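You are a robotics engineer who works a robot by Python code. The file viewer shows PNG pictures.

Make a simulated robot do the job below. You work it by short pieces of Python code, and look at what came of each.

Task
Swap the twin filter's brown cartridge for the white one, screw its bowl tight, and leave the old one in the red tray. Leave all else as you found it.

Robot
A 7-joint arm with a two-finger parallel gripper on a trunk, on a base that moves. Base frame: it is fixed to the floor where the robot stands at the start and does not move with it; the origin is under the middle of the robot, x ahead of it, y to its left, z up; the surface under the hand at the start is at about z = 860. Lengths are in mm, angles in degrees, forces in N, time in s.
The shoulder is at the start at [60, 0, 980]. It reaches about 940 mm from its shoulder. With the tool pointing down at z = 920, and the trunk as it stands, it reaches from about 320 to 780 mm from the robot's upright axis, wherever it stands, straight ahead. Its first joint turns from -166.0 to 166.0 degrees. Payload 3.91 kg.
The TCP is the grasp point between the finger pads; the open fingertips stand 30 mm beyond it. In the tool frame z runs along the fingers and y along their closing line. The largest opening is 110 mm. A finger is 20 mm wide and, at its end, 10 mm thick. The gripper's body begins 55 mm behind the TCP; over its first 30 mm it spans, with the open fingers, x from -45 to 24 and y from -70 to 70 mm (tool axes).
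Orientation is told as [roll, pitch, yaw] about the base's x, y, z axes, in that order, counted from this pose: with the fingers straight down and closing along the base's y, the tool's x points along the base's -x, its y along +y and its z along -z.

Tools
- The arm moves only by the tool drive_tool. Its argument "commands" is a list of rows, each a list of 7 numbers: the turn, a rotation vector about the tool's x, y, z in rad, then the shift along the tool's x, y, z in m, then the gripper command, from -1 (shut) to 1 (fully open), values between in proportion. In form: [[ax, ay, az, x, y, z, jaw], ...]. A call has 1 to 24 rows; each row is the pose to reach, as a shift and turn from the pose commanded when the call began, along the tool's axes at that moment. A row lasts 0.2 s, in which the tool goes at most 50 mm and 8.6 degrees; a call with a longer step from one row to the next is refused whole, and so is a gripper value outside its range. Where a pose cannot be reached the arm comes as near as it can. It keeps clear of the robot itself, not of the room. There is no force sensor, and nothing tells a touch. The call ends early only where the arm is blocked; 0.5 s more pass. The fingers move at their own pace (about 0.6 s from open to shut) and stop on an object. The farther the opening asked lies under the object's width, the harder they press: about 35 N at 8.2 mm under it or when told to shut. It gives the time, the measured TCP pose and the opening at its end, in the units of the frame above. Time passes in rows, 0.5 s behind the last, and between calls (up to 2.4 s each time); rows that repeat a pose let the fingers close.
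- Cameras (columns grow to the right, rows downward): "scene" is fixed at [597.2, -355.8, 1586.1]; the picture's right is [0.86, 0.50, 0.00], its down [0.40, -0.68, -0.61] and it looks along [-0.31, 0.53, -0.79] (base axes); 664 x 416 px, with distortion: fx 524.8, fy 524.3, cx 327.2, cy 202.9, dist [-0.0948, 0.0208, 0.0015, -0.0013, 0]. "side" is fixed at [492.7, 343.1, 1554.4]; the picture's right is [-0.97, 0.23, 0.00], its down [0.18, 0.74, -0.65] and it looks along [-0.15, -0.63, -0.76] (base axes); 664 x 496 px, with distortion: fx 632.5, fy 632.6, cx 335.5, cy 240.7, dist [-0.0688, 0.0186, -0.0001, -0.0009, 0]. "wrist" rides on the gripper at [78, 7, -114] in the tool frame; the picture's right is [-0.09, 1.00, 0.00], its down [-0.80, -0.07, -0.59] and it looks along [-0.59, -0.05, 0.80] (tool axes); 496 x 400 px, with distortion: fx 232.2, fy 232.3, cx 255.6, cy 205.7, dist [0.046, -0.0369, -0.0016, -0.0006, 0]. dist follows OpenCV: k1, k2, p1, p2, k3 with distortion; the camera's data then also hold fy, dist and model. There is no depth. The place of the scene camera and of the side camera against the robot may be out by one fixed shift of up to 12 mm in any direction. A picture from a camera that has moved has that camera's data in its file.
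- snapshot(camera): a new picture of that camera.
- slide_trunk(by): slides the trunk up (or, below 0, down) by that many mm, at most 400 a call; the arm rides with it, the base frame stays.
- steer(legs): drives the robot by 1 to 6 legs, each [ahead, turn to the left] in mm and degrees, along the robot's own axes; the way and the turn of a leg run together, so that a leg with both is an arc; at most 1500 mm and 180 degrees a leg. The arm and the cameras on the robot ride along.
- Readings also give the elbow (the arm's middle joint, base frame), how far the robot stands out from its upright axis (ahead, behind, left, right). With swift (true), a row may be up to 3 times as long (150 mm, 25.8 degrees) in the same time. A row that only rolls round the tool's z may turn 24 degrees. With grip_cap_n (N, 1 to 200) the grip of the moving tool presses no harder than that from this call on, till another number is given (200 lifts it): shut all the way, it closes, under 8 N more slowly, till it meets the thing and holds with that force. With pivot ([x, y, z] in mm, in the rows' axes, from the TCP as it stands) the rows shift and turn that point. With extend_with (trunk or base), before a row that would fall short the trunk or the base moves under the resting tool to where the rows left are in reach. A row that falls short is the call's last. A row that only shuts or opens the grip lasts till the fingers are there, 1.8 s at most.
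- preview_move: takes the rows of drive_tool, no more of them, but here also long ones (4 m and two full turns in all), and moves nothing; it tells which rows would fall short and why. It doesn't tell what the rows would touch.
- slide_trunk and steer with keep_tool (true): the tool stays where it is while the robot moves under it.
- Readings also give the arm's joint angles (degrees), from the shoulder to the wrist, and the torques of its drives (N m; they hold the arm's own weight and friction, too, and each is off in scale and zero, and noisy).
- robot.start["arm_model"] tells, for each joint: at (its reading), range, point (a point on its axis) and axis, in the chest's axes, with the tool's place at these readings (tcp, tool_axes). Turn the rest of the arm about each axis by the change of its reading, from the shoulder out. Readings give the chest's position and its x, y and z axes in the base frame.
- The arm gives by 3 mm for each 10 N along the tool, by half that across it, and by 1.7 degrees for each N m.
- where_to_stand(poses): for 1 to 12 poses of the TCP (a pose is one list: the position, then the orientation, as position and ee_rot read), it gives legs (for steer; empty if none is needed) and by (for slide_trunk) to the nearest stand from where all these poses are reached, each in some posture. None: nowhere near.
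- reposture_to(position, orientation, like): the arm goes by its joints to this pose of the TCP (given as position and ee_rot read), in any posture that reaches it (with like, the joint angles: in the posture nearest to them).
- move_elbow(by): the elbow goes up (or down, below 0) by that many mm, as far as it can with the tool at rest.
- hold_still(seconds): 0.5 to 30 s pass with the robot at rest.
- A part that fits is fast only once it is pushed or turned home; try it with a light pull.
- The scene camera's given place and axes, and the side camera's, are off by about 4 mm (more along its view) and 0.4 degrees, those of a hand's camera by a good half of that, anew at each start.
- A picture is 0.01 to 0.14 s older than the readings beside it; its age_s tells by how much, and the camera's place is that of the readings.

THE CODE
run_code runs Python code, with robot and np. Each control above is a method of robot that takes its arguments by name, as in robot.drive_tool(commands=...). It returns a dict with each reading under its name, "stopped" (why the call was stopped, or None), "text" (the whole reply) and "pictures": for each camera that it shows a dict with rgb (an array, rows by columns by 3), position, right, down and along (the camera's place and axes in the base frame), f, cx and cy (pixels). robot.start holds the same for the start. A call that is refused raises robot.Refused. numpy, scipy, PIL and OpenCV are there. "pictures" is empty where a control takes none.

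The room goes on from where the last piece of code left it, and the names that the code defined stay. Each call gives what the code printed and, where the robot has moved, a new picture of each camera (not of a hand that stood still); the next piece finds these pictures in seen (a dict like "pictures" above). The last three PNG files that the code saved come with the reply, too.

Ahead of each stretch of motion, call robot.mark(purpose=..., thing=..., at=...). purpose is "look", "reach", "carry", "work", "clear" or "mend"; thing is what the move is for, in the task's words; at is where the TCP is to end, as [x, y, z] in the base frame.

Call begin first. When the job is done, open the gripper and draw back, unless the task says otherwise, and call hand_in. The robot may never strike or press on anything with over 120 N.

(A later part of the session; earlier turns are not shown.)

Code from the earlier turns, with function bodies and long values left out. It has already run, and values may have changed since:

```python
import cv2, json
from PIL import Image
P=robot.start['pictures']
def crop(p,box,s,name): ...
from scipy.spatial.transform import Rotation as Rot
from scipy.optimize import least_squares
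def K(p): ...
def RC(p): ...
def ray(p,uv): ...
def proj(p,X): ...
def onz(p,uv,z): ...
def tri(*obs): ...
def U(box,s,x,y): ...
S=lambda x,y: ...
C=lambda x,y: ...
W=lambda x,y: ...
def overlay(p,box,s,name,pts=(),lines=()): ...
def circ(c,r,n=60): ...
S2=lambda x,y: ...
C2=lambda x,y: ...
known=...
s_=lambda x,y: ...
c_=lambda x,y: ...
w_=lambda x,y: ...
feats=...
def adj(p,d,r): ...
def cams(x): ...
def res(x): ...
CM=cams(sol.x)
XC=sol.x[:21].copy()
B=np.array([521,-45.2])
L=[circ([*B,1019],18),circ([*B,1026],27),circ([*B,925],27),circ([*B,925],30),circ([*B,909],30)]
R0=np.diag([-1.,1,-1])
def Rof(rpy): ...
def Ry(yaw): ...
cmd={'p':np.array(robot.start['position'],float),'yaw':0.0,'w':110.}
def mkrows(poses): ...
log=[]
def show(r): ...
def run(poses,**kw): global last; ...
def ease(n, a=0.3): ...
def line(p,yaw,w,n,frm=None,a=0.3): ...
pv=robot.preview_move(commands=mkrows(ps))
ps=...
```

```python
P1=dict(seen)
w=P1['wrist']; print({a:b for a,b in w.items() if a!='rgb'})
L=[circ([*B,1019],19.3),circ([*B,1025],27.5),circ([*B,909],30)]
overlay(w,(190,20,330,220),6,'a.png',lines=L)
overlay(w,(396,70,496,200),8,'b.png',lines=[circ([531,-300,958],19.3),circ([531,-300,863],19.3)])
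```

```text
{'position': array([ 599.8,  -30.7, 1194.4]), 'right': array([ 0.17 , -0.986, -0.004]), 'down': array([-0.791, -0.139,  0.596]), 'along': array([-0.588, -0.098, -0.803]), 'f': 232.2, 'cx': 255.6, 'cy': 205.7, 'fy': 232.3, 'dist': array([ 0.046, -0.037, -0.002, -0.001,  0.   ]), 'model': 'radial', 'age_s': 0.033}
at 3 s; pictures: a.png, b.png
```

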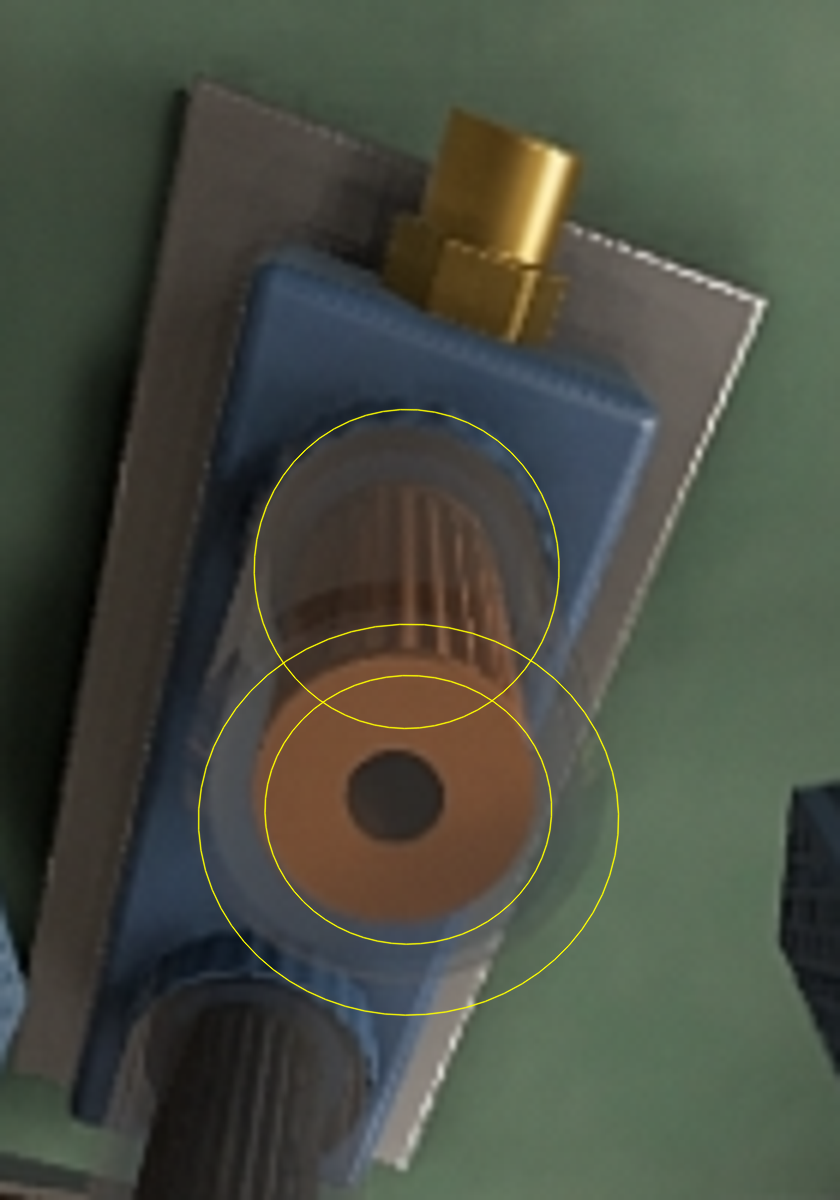

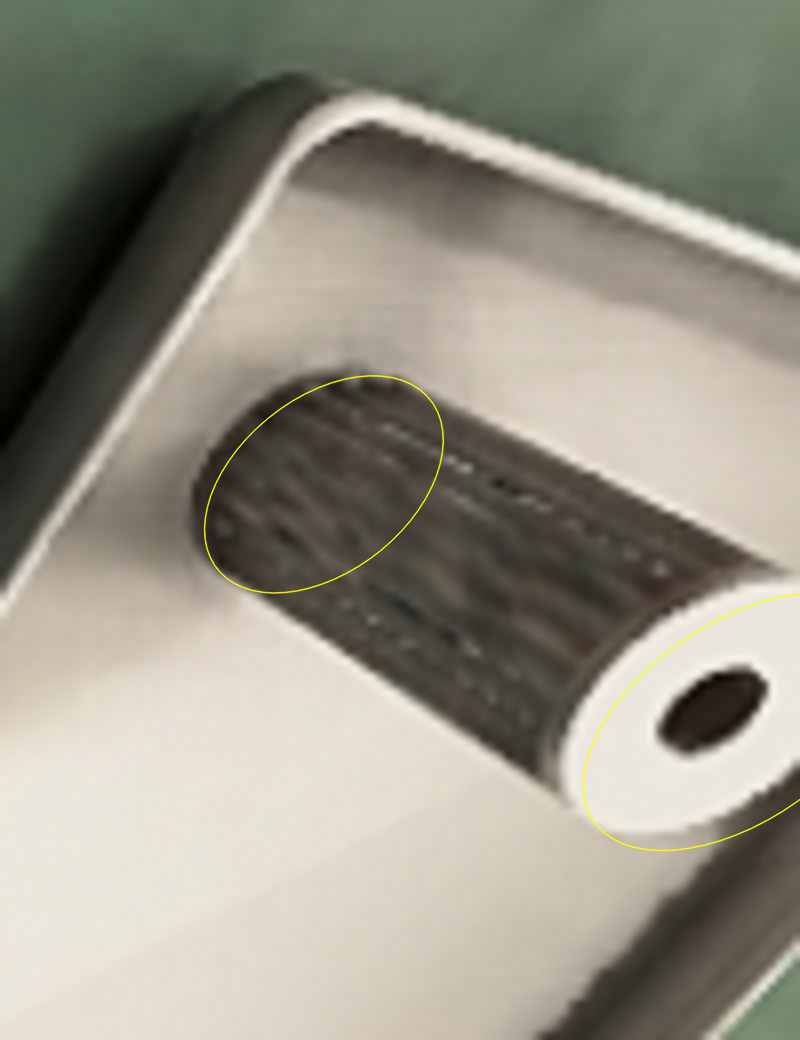

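```python
views={'side':P['side'],'scene':P['scene'],'wrist':P['wrist'],'w1':P1['wrist']}
w1=lambda x,y:('w1',U((190,20),6,x,y))
feats['brown'].append(w1(396,796)); feats['p2'].append(w1(766,299)); feats['p3'].append(w1(196,76)); feats['p1'].append(w1(407,1168))
feats['b1'].append(w1(652,420))
feats['white']=[('side',U((150,125),5,244,244)),('w1',U((396,70),8,712,710))]
def bundle(verbose=True):
    global CM,XF,XC
    wn=[k for k in views if k.startswith('w')]; names=list(feats); n0=21+6*len(wn)
    def cams(x):
        c={'side':adj(views['side'],x[0:3]+x[3:6],x[6:9]),'scene':adj(views['scene'],x[0:3]+x[9:12],x[12:15])}
        for i,k in enumerate(wn):
            M=RC(views[k]).T; e=x[21+6*i:27+6*i]
            c[k]=adj(views[k],M@x[15:18]+e[:3],M@x[18:21]+e[3:])
        return c
    x0=np.r_[np.zeros(n0),np.concatenate([tri(*[(views[c],uv) for c,uv in feats[n]])[0] for n in names])]
    sc=np.r_[[7]*3,[2.5]*3,[.004]*3,[2.5]*3,[.004]*3,[1.5]*3,[.0025]*3,([.5]*3+[.002]*3)*len(wn)]
    def res(x):
        cm=cams(x); r=[x[:n0]/sc]
        for X,(c,uv) in known: r.append((proj(cm[c],X)[0]-uv)/1.0)
        for i,n in enumerate(names):
            for c,uv in feats[n]: r.append((proj(cm[c],x[n0+3*i:n0+3+3*i])[0]-uv)/(.3 if n[0] not in 'pb' or n in('brown','black') else .6))
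        return np.concatenate(r)
    sol=least_squares(res,x0,x_scale=np.r_[sc,[1]*(3*len(names))])
    CM=cams(sol.x); XC=sol.x[:21].copy(); XF={n:sol.x[n0+3*i:n0+3+3*i] for i,n in enumerate(names)}
    cov=np.linalg.inv(sol.jac.T@sol.jac); sd=np.sqrt(np.diag(cov))
    if verbose:
        print(sol.cost,XC)
        for i,n in enumerate(names): print(n,XF[n].round(1),sd[n0+3*i:n0+3+3*i].round(1))
        print(sol.fun[n0:].round(1))
def wfix(p):
    M=RC(p).T; return adj(p,M@XC[15:18],M@XC[18:21])
def ffix(name,p):
    q=dict(CM[name]); q['rgb']=p['rgb']; return q
bundle()
```

```text
9.777380460045775 [ 2.188  6.764 -8.008 -0.101  0.194  1.627  0.001  0.001  0.     0.38   0.669 -2.648 -0.003  0.003  0.001  0.929  1.978 -1.137  0.001  0.001  0.   ]
brown [ 521.5  -44.8 1018.1] [0.6 0.5 1. ]
black [ 406.2  -28.6 1019.5] [0.4 0.5 0.9]
p1 [337.5 -78.6 864.8] [0.8 0.7 2. ]
p2 [ 574.7 -112.   865.3] [0.9 0.8 2.1]
p3 [590.3   5.7 865.4] [1.  0.8 2.2]
p4 [353.6  38.3 868.3] [0.9 0.9 2.3]
b1 [555.4 -87.5 907. ] [0.8 0.7 1.8]
b2 [361.2 -59.8 906.9] [0.7 0.7 1.8]
b3 [566.2 -14.1 908.7] [0.9 0.9 1.9]
white [ 531.1 -299.4  957.9] [0.9 3.6 3.2]
[ 0.1 -0.5  0.2 -0.5  0.7 -0.2 -0.2 -0.2  0.3  0.   0.9 -0.7 -0.7  0.9 -0.2  0.4  0.4  0.4  0.1  0.6 -0.1 -0.1  0.3 -0.  -0.  -0.2 -0.2 -0.2 -0.3
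  0.1 -0.2 -0.  -0.8 -0.2  0.3 -0.  -0.5 -0.6 -0.6 -0.   0.1 -0.9 -0.6  0.2 -0.1 -0.1  0.1  0.4 -0.3 -0.   0.1 -0.2  0.5 -0.2  0.  -0.2  0.2 -0.5
  0.4 -0.  -0.6  0.4  0.5  0.6 -0.2  0.1 -0.3 -0.1  0.   0.2  0.1  0.1]
at 3 s; pictures: none, as the robot has not moved
```

```python
B=np.array([521.5,-44.9])
ps=line([*B,992],-165,80,6)
ps+= [(ps[-1][0],-165,0)]
r=run(ps)
```

```text
cmd [521.5 -44.9 992. ] -165 0
t 5.5 pos [521.8, -44.5, 994.4] rot [0.2, -0.1, -165.2] w 56.5 stop None 
   q [3.1, 15.8, -2.7, 103.3, 0.6, 61.0, 159.0] tau [-0.73, -14.8, 1.01, -7.36, 0.34, 0.21, 0.06]
at 6 s; pictures: scene, wrist, side
```

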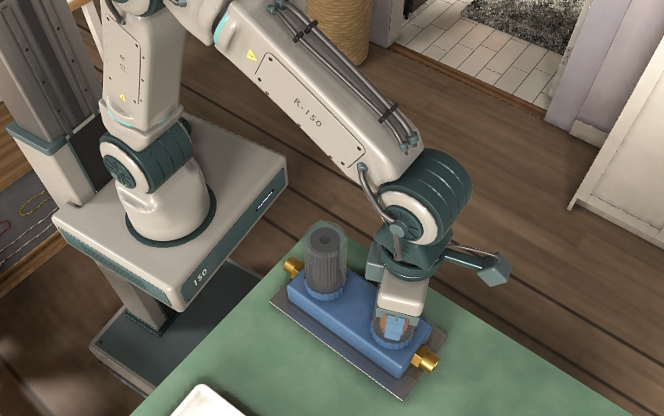

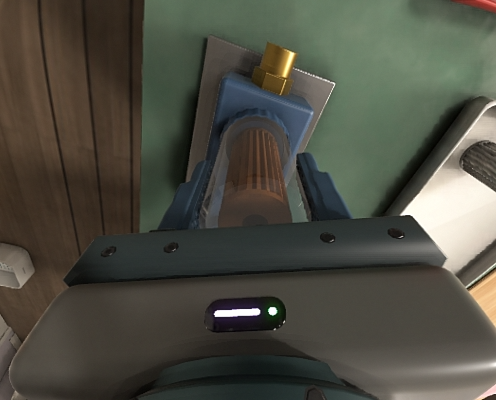

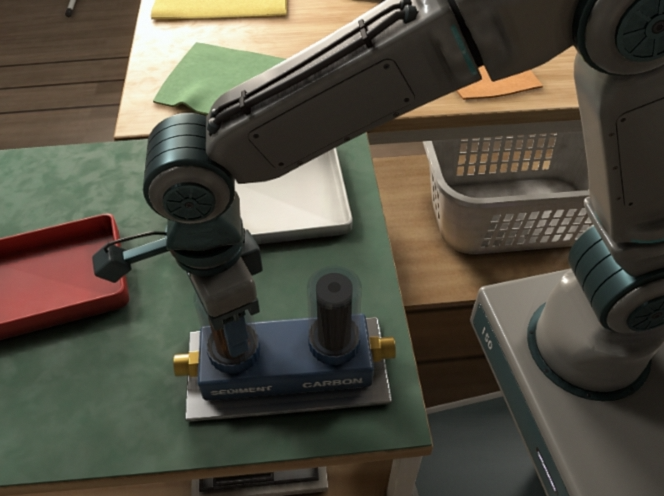

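```python
G0=dict(seen)
robot.mark(purpose='work',thing='unscrew the bowl',at=[521.5,-44.8,999])
ps=line([*B,996],-85,0,13,a=0.25)
r=run(ps)
def pair(pa,pb,box,s,name):
    ims=[Image.fromarray(p['rgb']).crop(box).resize(((box[2]-box[0])*s,(box[3]-box[1])*s),Image.BICUBIC) for p in (pa,pb)]
    Image.fromarray(np.hstack([np.array(i) for i in ims])).save(name)
Q={k:robot.snapshot(camera=k)['pictures'][k] for k in ('scene','side','wrist')}
pair(G0['scene'],Q['scene'],(350,290,455,405),6,'a.png')
pair(G0['side'],Q['side'],(170,300,280,420),6,'b.png')
pair(G0['wrist'],Q['wrist'],(185,80,325,235),5,'c.png')
```

```text
cmd [521.5 -44.9 996. ] -85.0 0.0
t 8.4 pos [519.6, -44.4, 994.9] rot [0.1, -0.2, -85.0] w 56.5 stop None 
   q [11.9, 15.6, 7.7, 103.6, -2.4, 60.8, 81.7] tau [0.62, -17.81, 0.68, -12.54, -0.16, -0.99, -0.03]
at 8 s; pictures: scene, wrist, side, a.png, b.png, c.png
```

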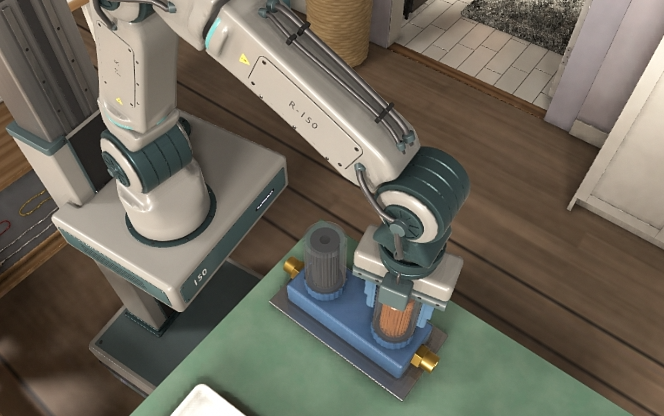

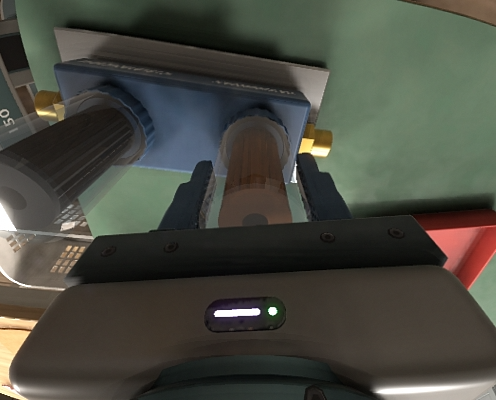

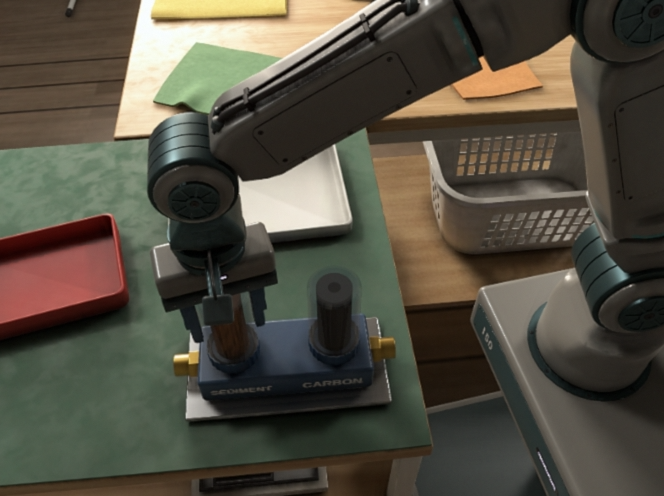

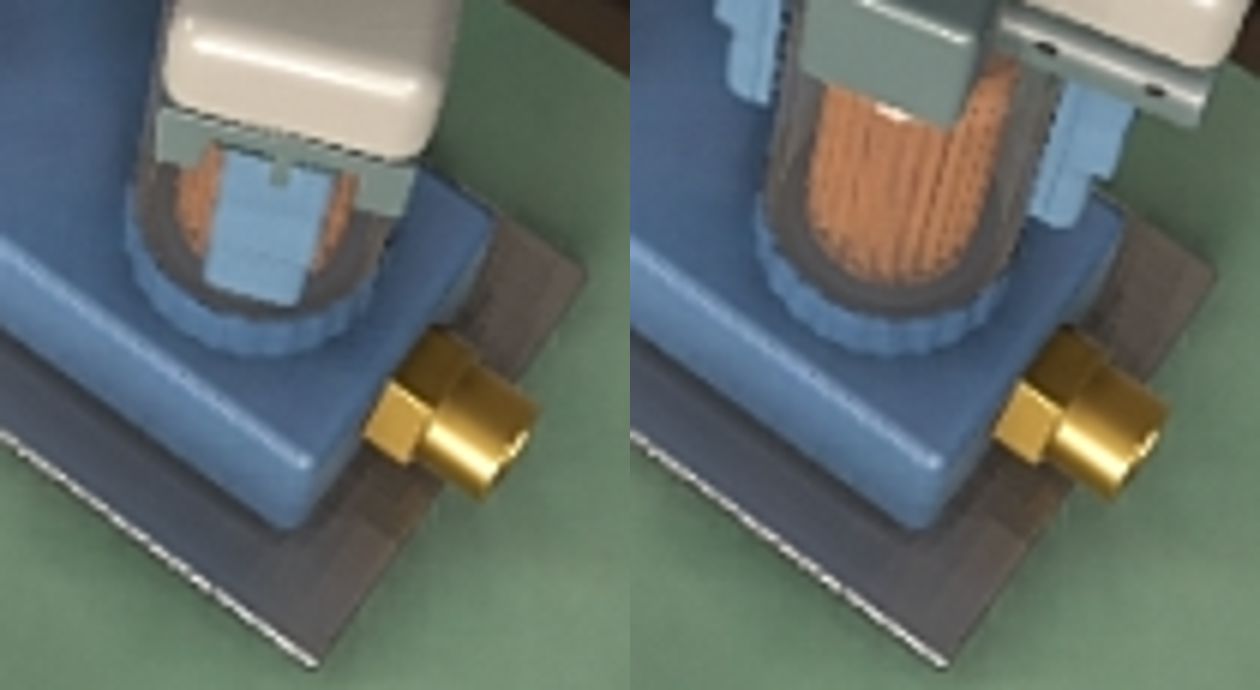

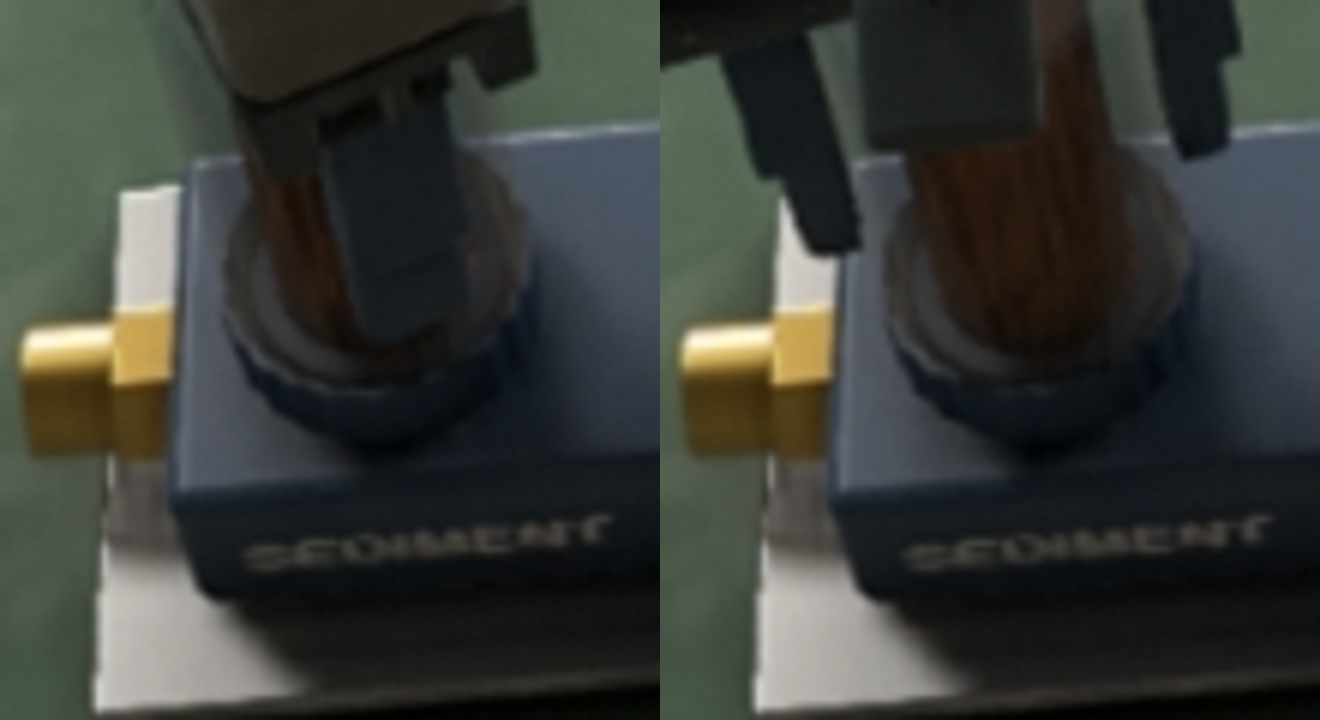

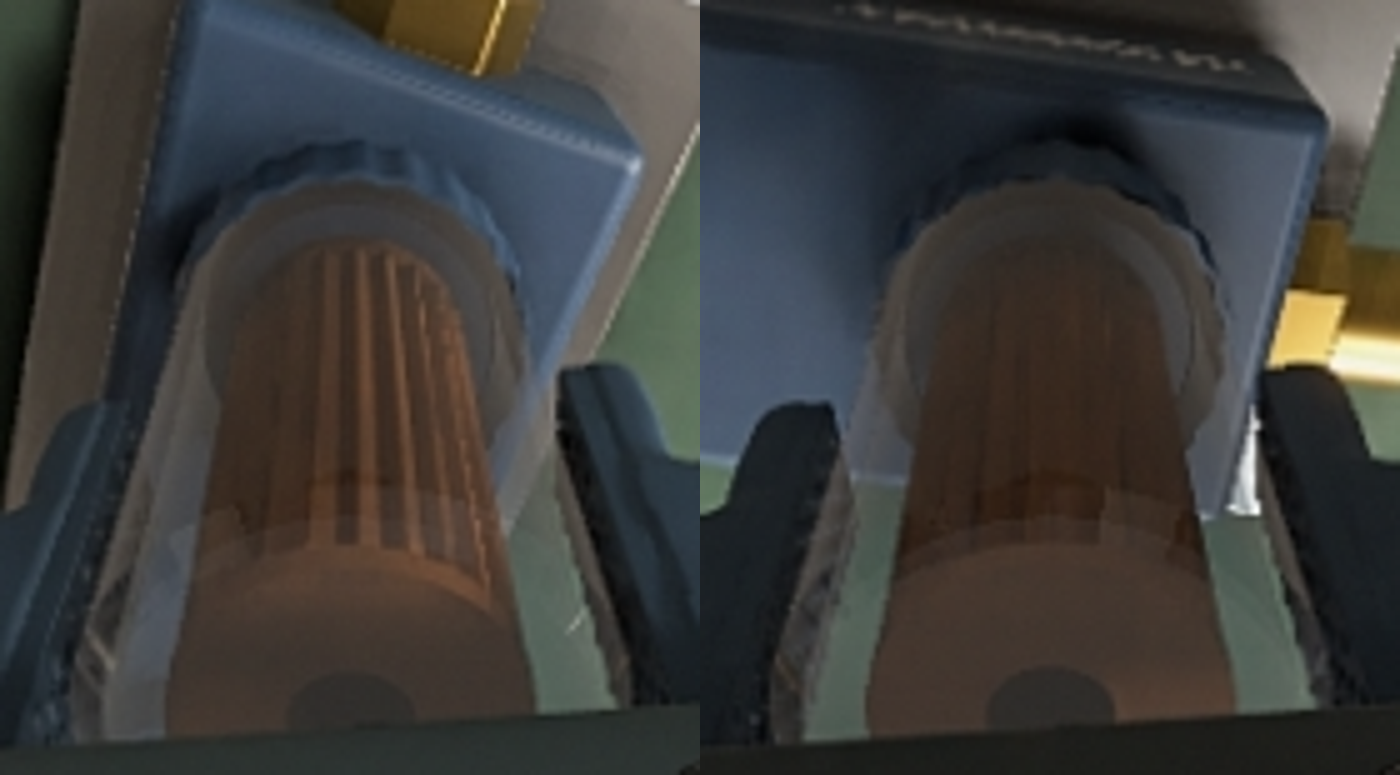

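```python
B=np.array([520.4,-44.9])
ps=line([*B,1000],160,0,17,a=0.2)
try:
    r=run(ps)
except robot.Refused as e:
    print('refused',e)
    p0=cmd['p'].copy(); pe=np.array([*B,1000.])
    ps=[(p0+(pe-p0)*min(1,(i+1)/2),y,w) for i,(p,y,w) in enumerate(ps)]
    print(np.diff([-85]+[q[1] for q in ps]))
    r=run(ps)
def snap(): return {k:robot.snapshot(camera=k)['pictures'][k] for k in ('scene','side','wrist')}
def cmp(A,Q):
    pair(A['scene'],Q['scene'],(350,290,455,405),6,'a.png')
    pair(A['side'],Q['side'],(170,300,280,420),6,'b.png')
    pair(A['wrist'],Q['wrist'],(185,80,325,235),5,'c.png')
Q=snap(); cmp(G0,Q)
```

```text
cmd [ 520.4  -44.9 1000. ] 160.0 0.0
t 12.0 pos [522.0, -43.3, 996.4] rot [0.1, 0.0, 160.0] w 56.5 stop None 
   q [47.6, 22.7, 53.4, 103.0, -20.3, 64.5, -147.3] tau [0.57, -17.61, 4.98, -11.09, 0.01, 0.54, 0.03]
at 12 s; pictures: scene, wrist, side, a.png, b.png, c.png
```

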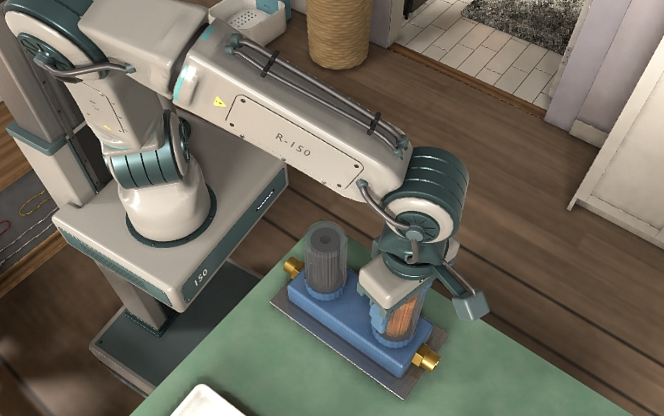

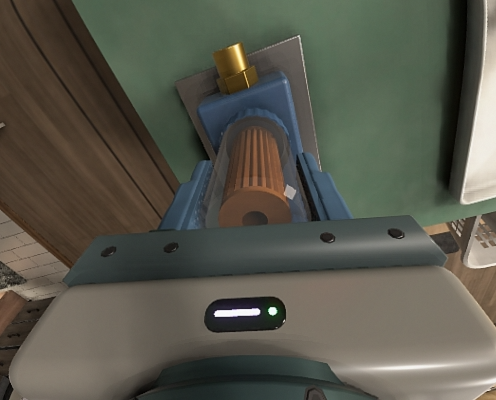

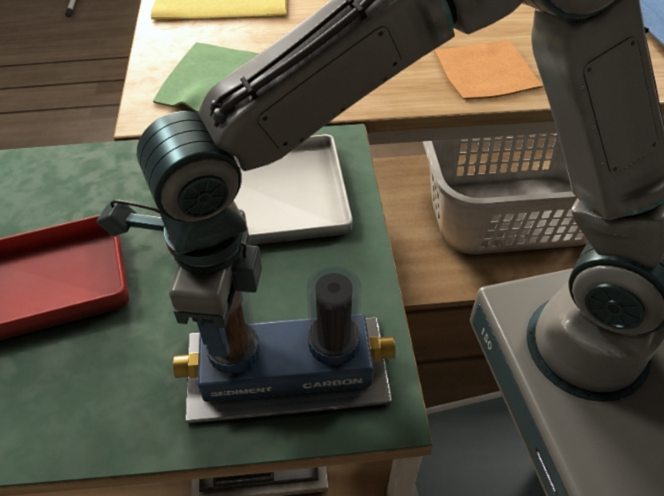

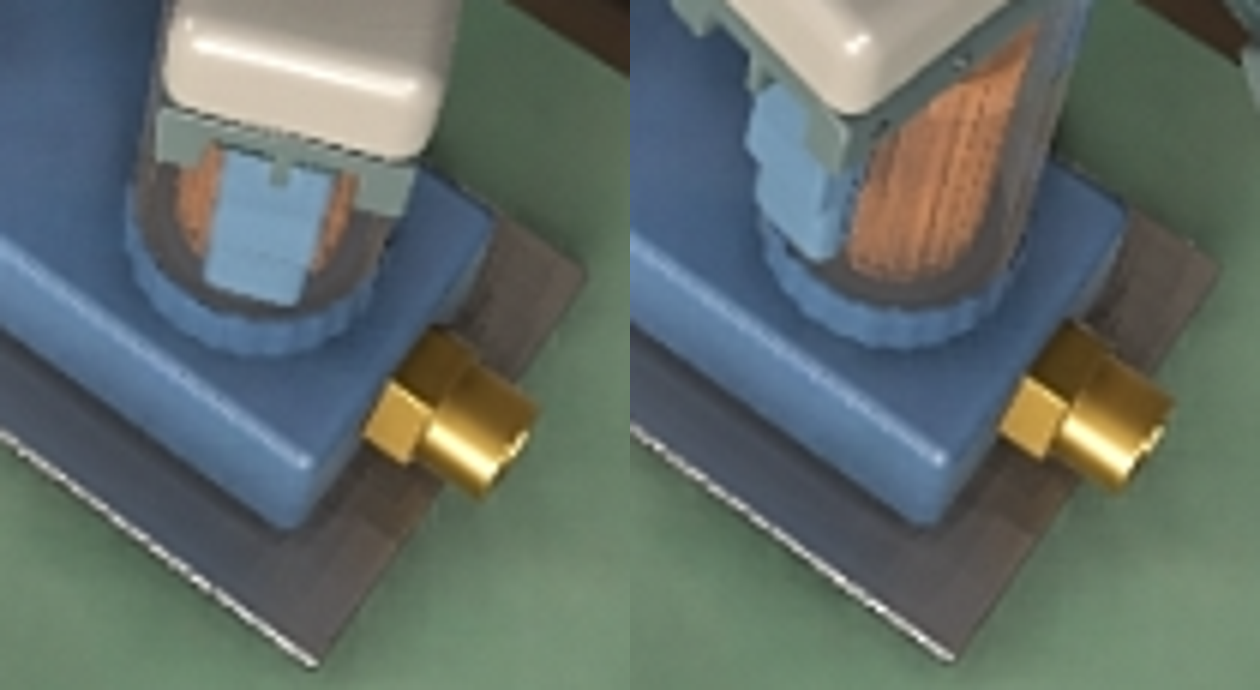

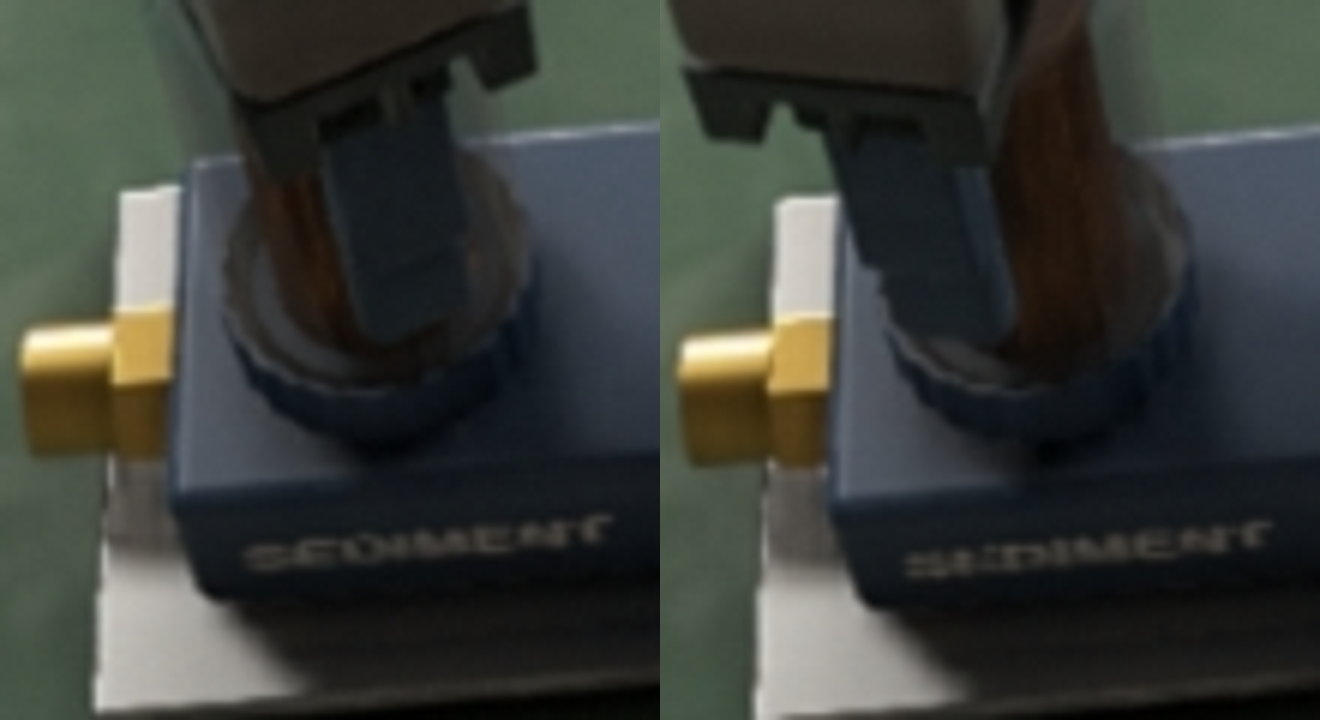

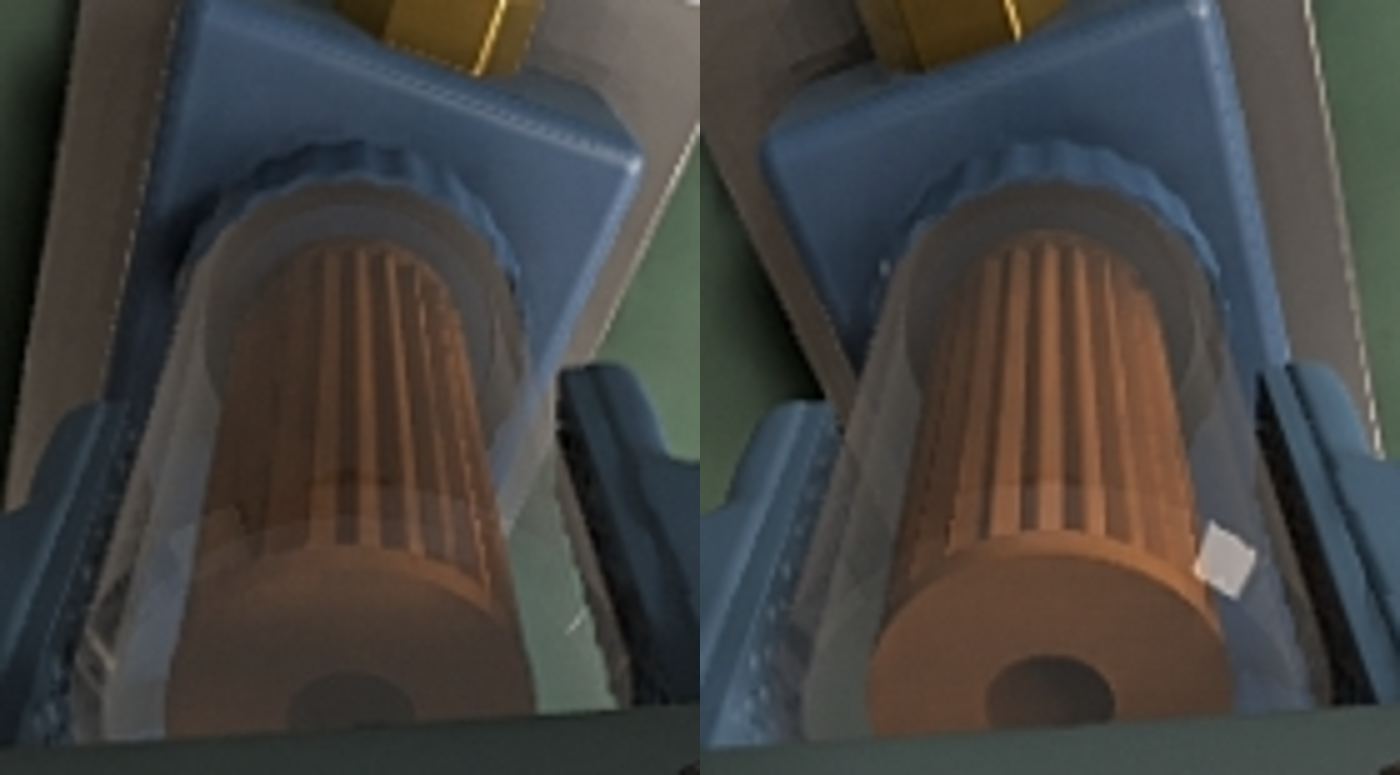

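```python
def gray(p): return cv2.cvtColor(p['rgb'],cv2.COLOR_RGB2GRAY)
MP={'side':[XF['p1'],XF['p2'],XF['p3'],XF['p4'],XF['b1'],XF['b2'],XF['b3'],XF['black']],
    'scene':[XF['p1'],XF['p2'],XF['p3'],XF['b1'],XF['b2'],XF['b3'],XF['black']]}
MP['side']+= [onz(CM['side'],uv,888) for uv in [(178,362),(391,347)]]+[onz(CM['side'],uv,893) for uv in [(222,391),(258,389),(315,385),(350,382)]]
MP['scene']+=[onz(CM['scene'],uv,888) for uv in [(429,363),(291,264)]]
Bc0=XF['brown'][:2].copy()
def manifold(Q,guess=(0,0,0),verbose=False):
    obs=[]
    def mv(X,x):
        c,s=np.cos(np.radians(x[2])),np.sin(np.radians(x[2])); X=np.array(X); d=X[...,:2]-Bc0
        return np.c_[Bc0[0]+x[0]+c*d[...,0]-s*d[...,1],Bc0[1]+x[1]+s*d[...,0]+c*d[...,1],X[...,2]]
    for c in ('side','scene'):
        u=proj(CM[c],MP[c]).astype(np.float32); g=proj(CM[c],mv(MP[c],guess)).astype(np.float32)
        v,st,er=cv2.calcOpticalFlowPyrLK(gray(P[c]),gray(Q[c]),u[:,None],g[:,None].copy(),winSize=(11,11),maxLevel=1,criteria=(3,50,.001),flags=cv2.OPTFLOW_USE_INITIAL_FLOW)
        for X,a,b,s,e in zip(MP[c],u,v[:,0],st[:,0],er[:,0]):
            if verbose: print(c,a,(b-a).round(2),s,e)
            if s and e<12: obs.append((c,X,b))
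    f=lambda x:np.concatenate([proj(CM[c],mv([X],x))[0]-b for c,X,b in obs])
    s=least_squares(f,guess,loss='cauchy',f_scale=.3)
    print('manifold shift',s.x.round(2),'n',len(obs),'med res',np.median(abs(s.fun)).round(2)); return s.x
m=manifold(Q,verbose=True); manifold(G0)
```

```text
side [377.055 317.461] [-0.87 -0.1 ] 1 3.5092976
side [189.79  331.576] [-0.74  1.3 ] 1 2.377841
side [185.265 418.735] [-0.    1.69] 1 1.798812
side [391.038 399.978] [ 0.02 -0.27] 1 1.5767045
side [201.529 326.707] [-3.75  1.79] 1 28.280993
side [364.258 314.587] [-0.51  0.05] 1 1.3011364
side [198.254 381.643] [-0.17  1.42] 1 2.3272212
side [333.979 286.56 ] [-0.38  0.36] 1 0.6598657
side [177.988 362.011] [-0.25  1.53] 1 2.492252
side [390.993 347.019] [-0.16 -0.09] 1 1.316374
side [221.99  391.015] [-0.46  1.56] 1 3.8481405
side [257.991 389.016] [0.13 1.  ] 1 1.892562
side [314.993 385.019] [0.11 0.49] 1 2.194473
side [349.993 382.02 ] [0.01 0.2 ] 1 1.791064
scene [269.041 301.453] [0.35 0.28] 1 2.125
scene [402.1   400.215] [ 0.96 -1.06] 1 4.6988635
scene [447.119 334.566] [ 0.83 -1.73] 1 2.1438532
scene [400.613 366.856] [ 1.05 -0.67] 1 1.9176136
scene [287.265 285.258] [ 0.38 -0.03] 1 2.4857955
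scene [431.021 325.146] [ 0.55 -1.02] 1 2.6833677
scene [324.486 239.187] [ 0.43 -0.17] 1 1.1815599
scene [428.994 363.003] [ 1.05 -1.06] 1 3.989153
scene [290.999 264.02 ] [0.11 0.28] 1 5.420196
manifold shift [0.52 1.41 0.51] n 22 med res 0.08
manifold shift [0.   0.07 0.  ] n 23 med res 0.04
at 12 s; pictures: none, as the robot has not moved
```

```python
B=np.array([521.2,-43.5])
robot.mark(purpose='work',thing='unscrew the bowl',at=[521.2,-43.5,996])
p=np.array([*B,996.])
ps=[(p,160,76),(p,160,76)]
ps+=line(p,-160,76,17,frm=(p,160,76),a=0.18)
ps+=[(p,-160,76),(p,-160,0)]
print(np.abs(np.diff([q[1] for q in ps])).max())
r=run(ps)
G1=snap(); cmp(G0,G1); m=manifold(G1,m)
```

```text
22.955523672883828
cmd [521.2 -43.5 996. ] -160 0
t 17.3 pos [522.6, -45.6, 997.0] rot [0.2, 0.2, -160.4] w 57.8 stop None 
   q [4.7, 15.4, -0.7, 103.3, 0.1, 61.0, 154.8] tau [-0.68, -14.63, 1.28, -7.32, 0.57, 0.29, 0.02]
manifold shift [0.54 1.46 0.51] n 22 med res 0.09
at 17 s; pictures: scene, wrist, side, a.png, b.png, c.png
```

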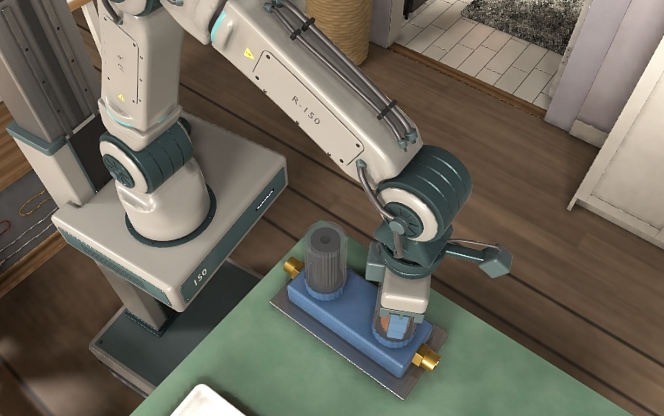

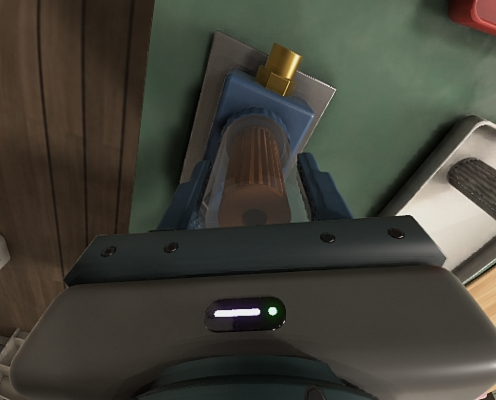

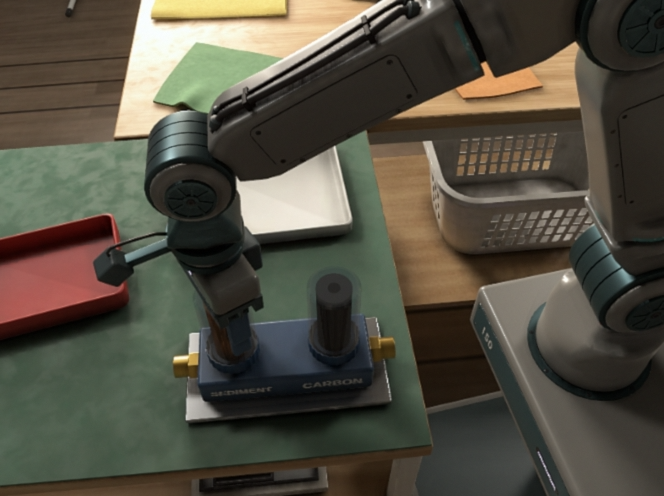

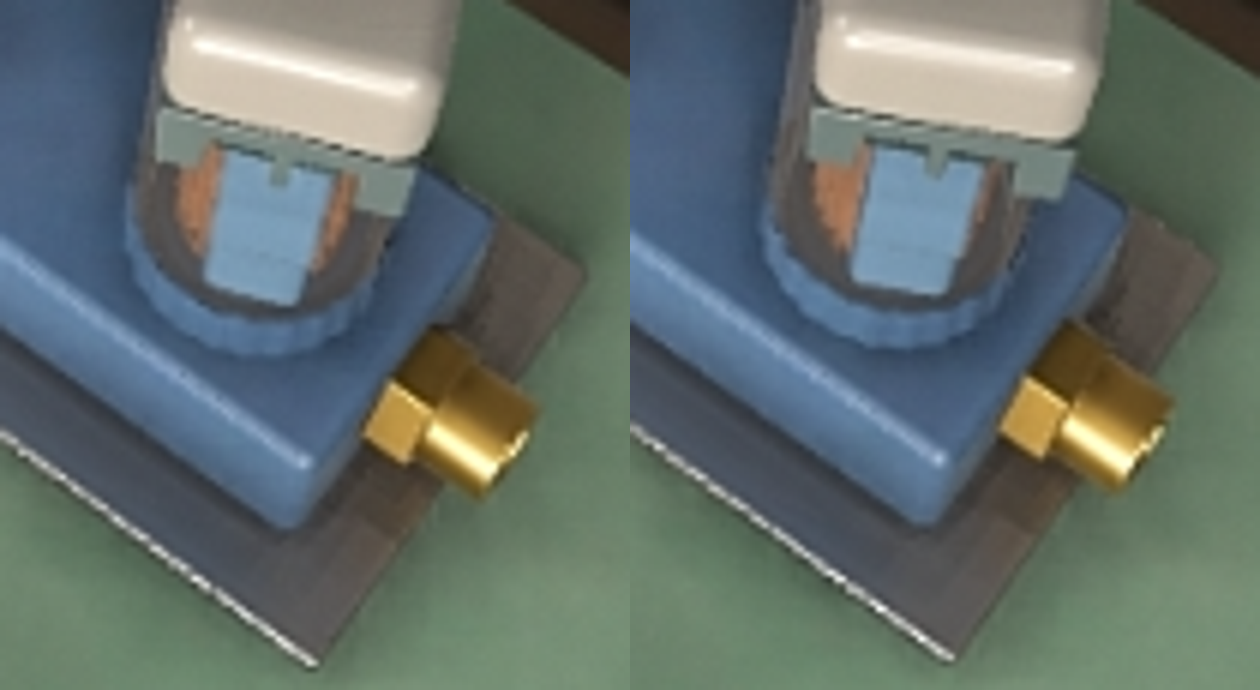

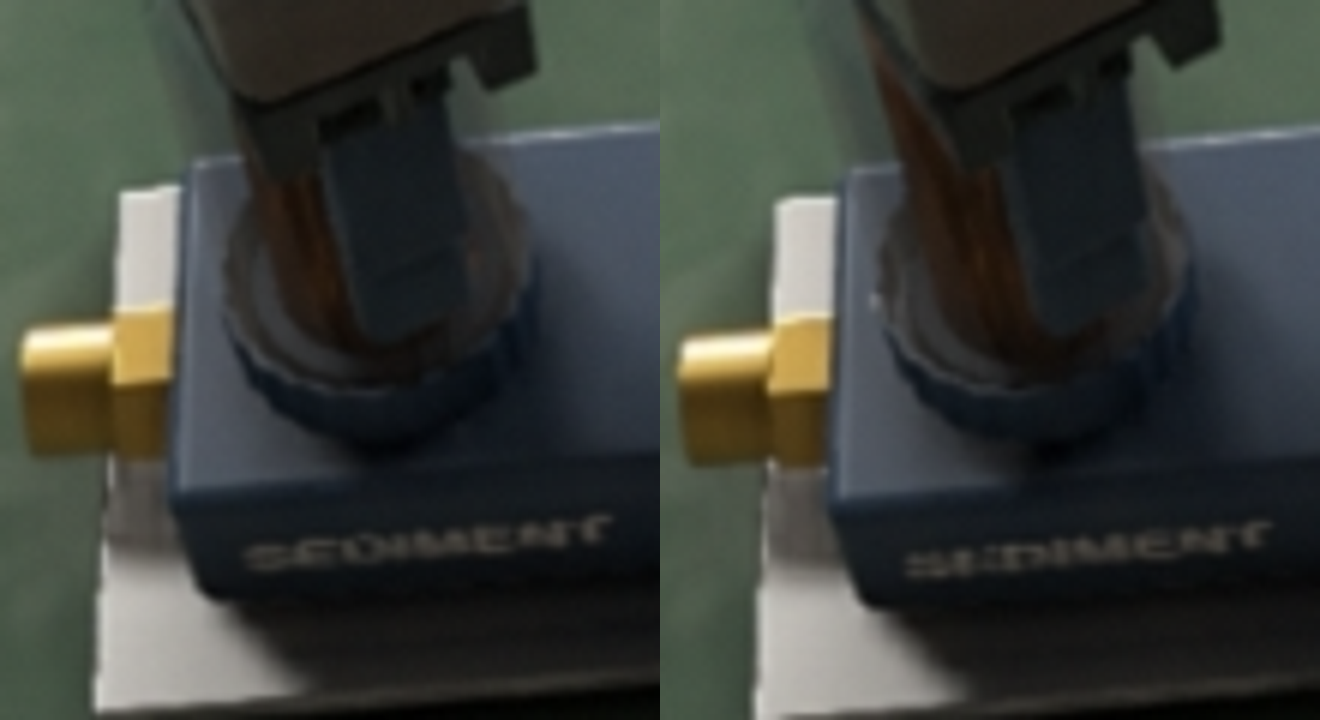

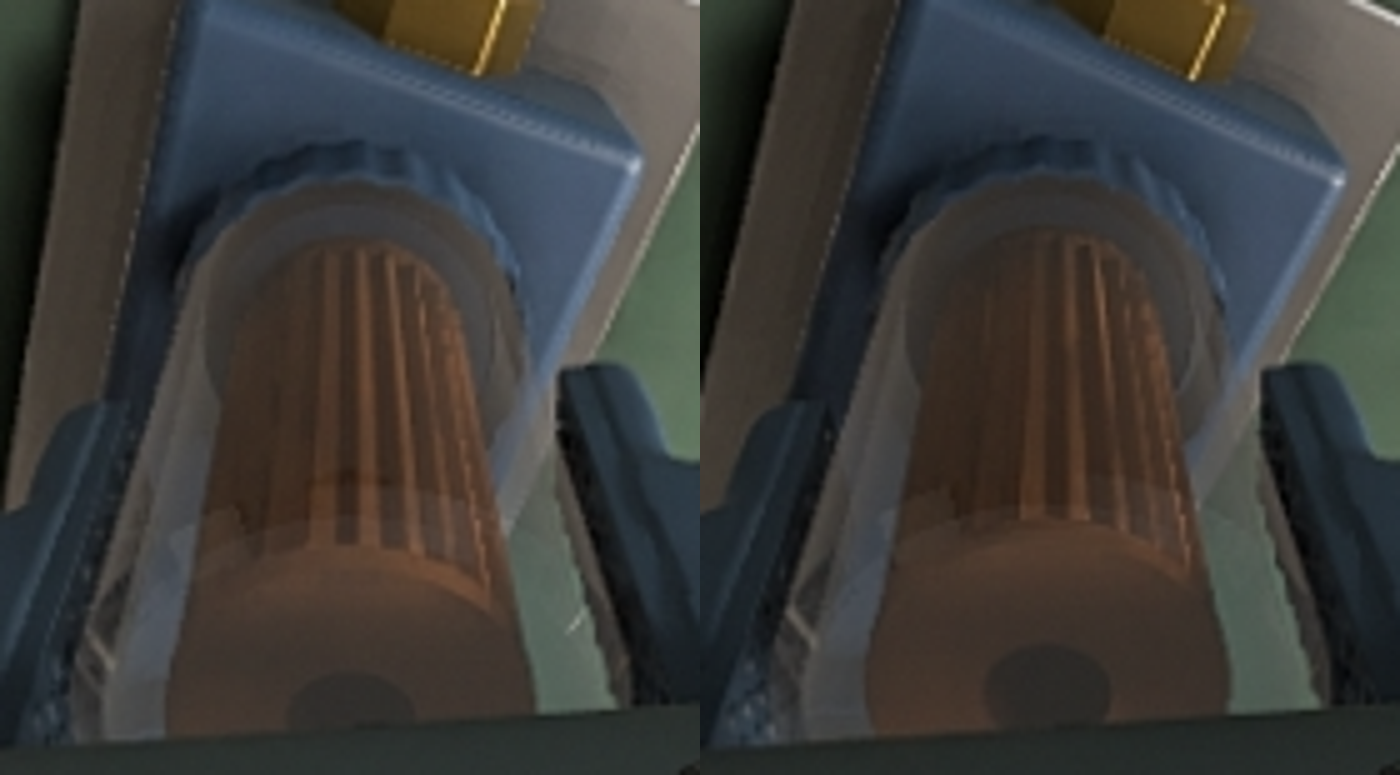

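```python
print(last['robot x, y, heading'],last['chest position'])
B=np.array([521.4,-44.2])
ps=line([*B,1000.5],20,0,13,a=0.2)
r=run(ps)
Q=snap(); cmp(G1,Q); m=manifold(Q,m)
print(last['robot x, y, heading'],last['chest position'])
```

```text
[-0.1, -1.4, 0.1] [0.6, -0.9, 981.3]
cmd [ 521.4  -44.2 1000.5] 20.0 0.0
t 20.3 pos [520.1, -43.6, 998.6] rot [0.1, 0.2, 20.0] w 57.8 stop None 
   q [26.8, 16.8, 25.7, 102.9, -8.0, 62.4, -18.2] tau [0.99, -18.61, 2.14, -12.91, -0.06, -1.26, -0.02]
manifold shift [0.53 1.46 0.52] n 22 med res 0.1
[-0.1, -1.4, 0.1] [-0.7, -0.0, 979.9]
at 20 s; pictures: scene, wrist, side, a.png, b.png, c.png
```

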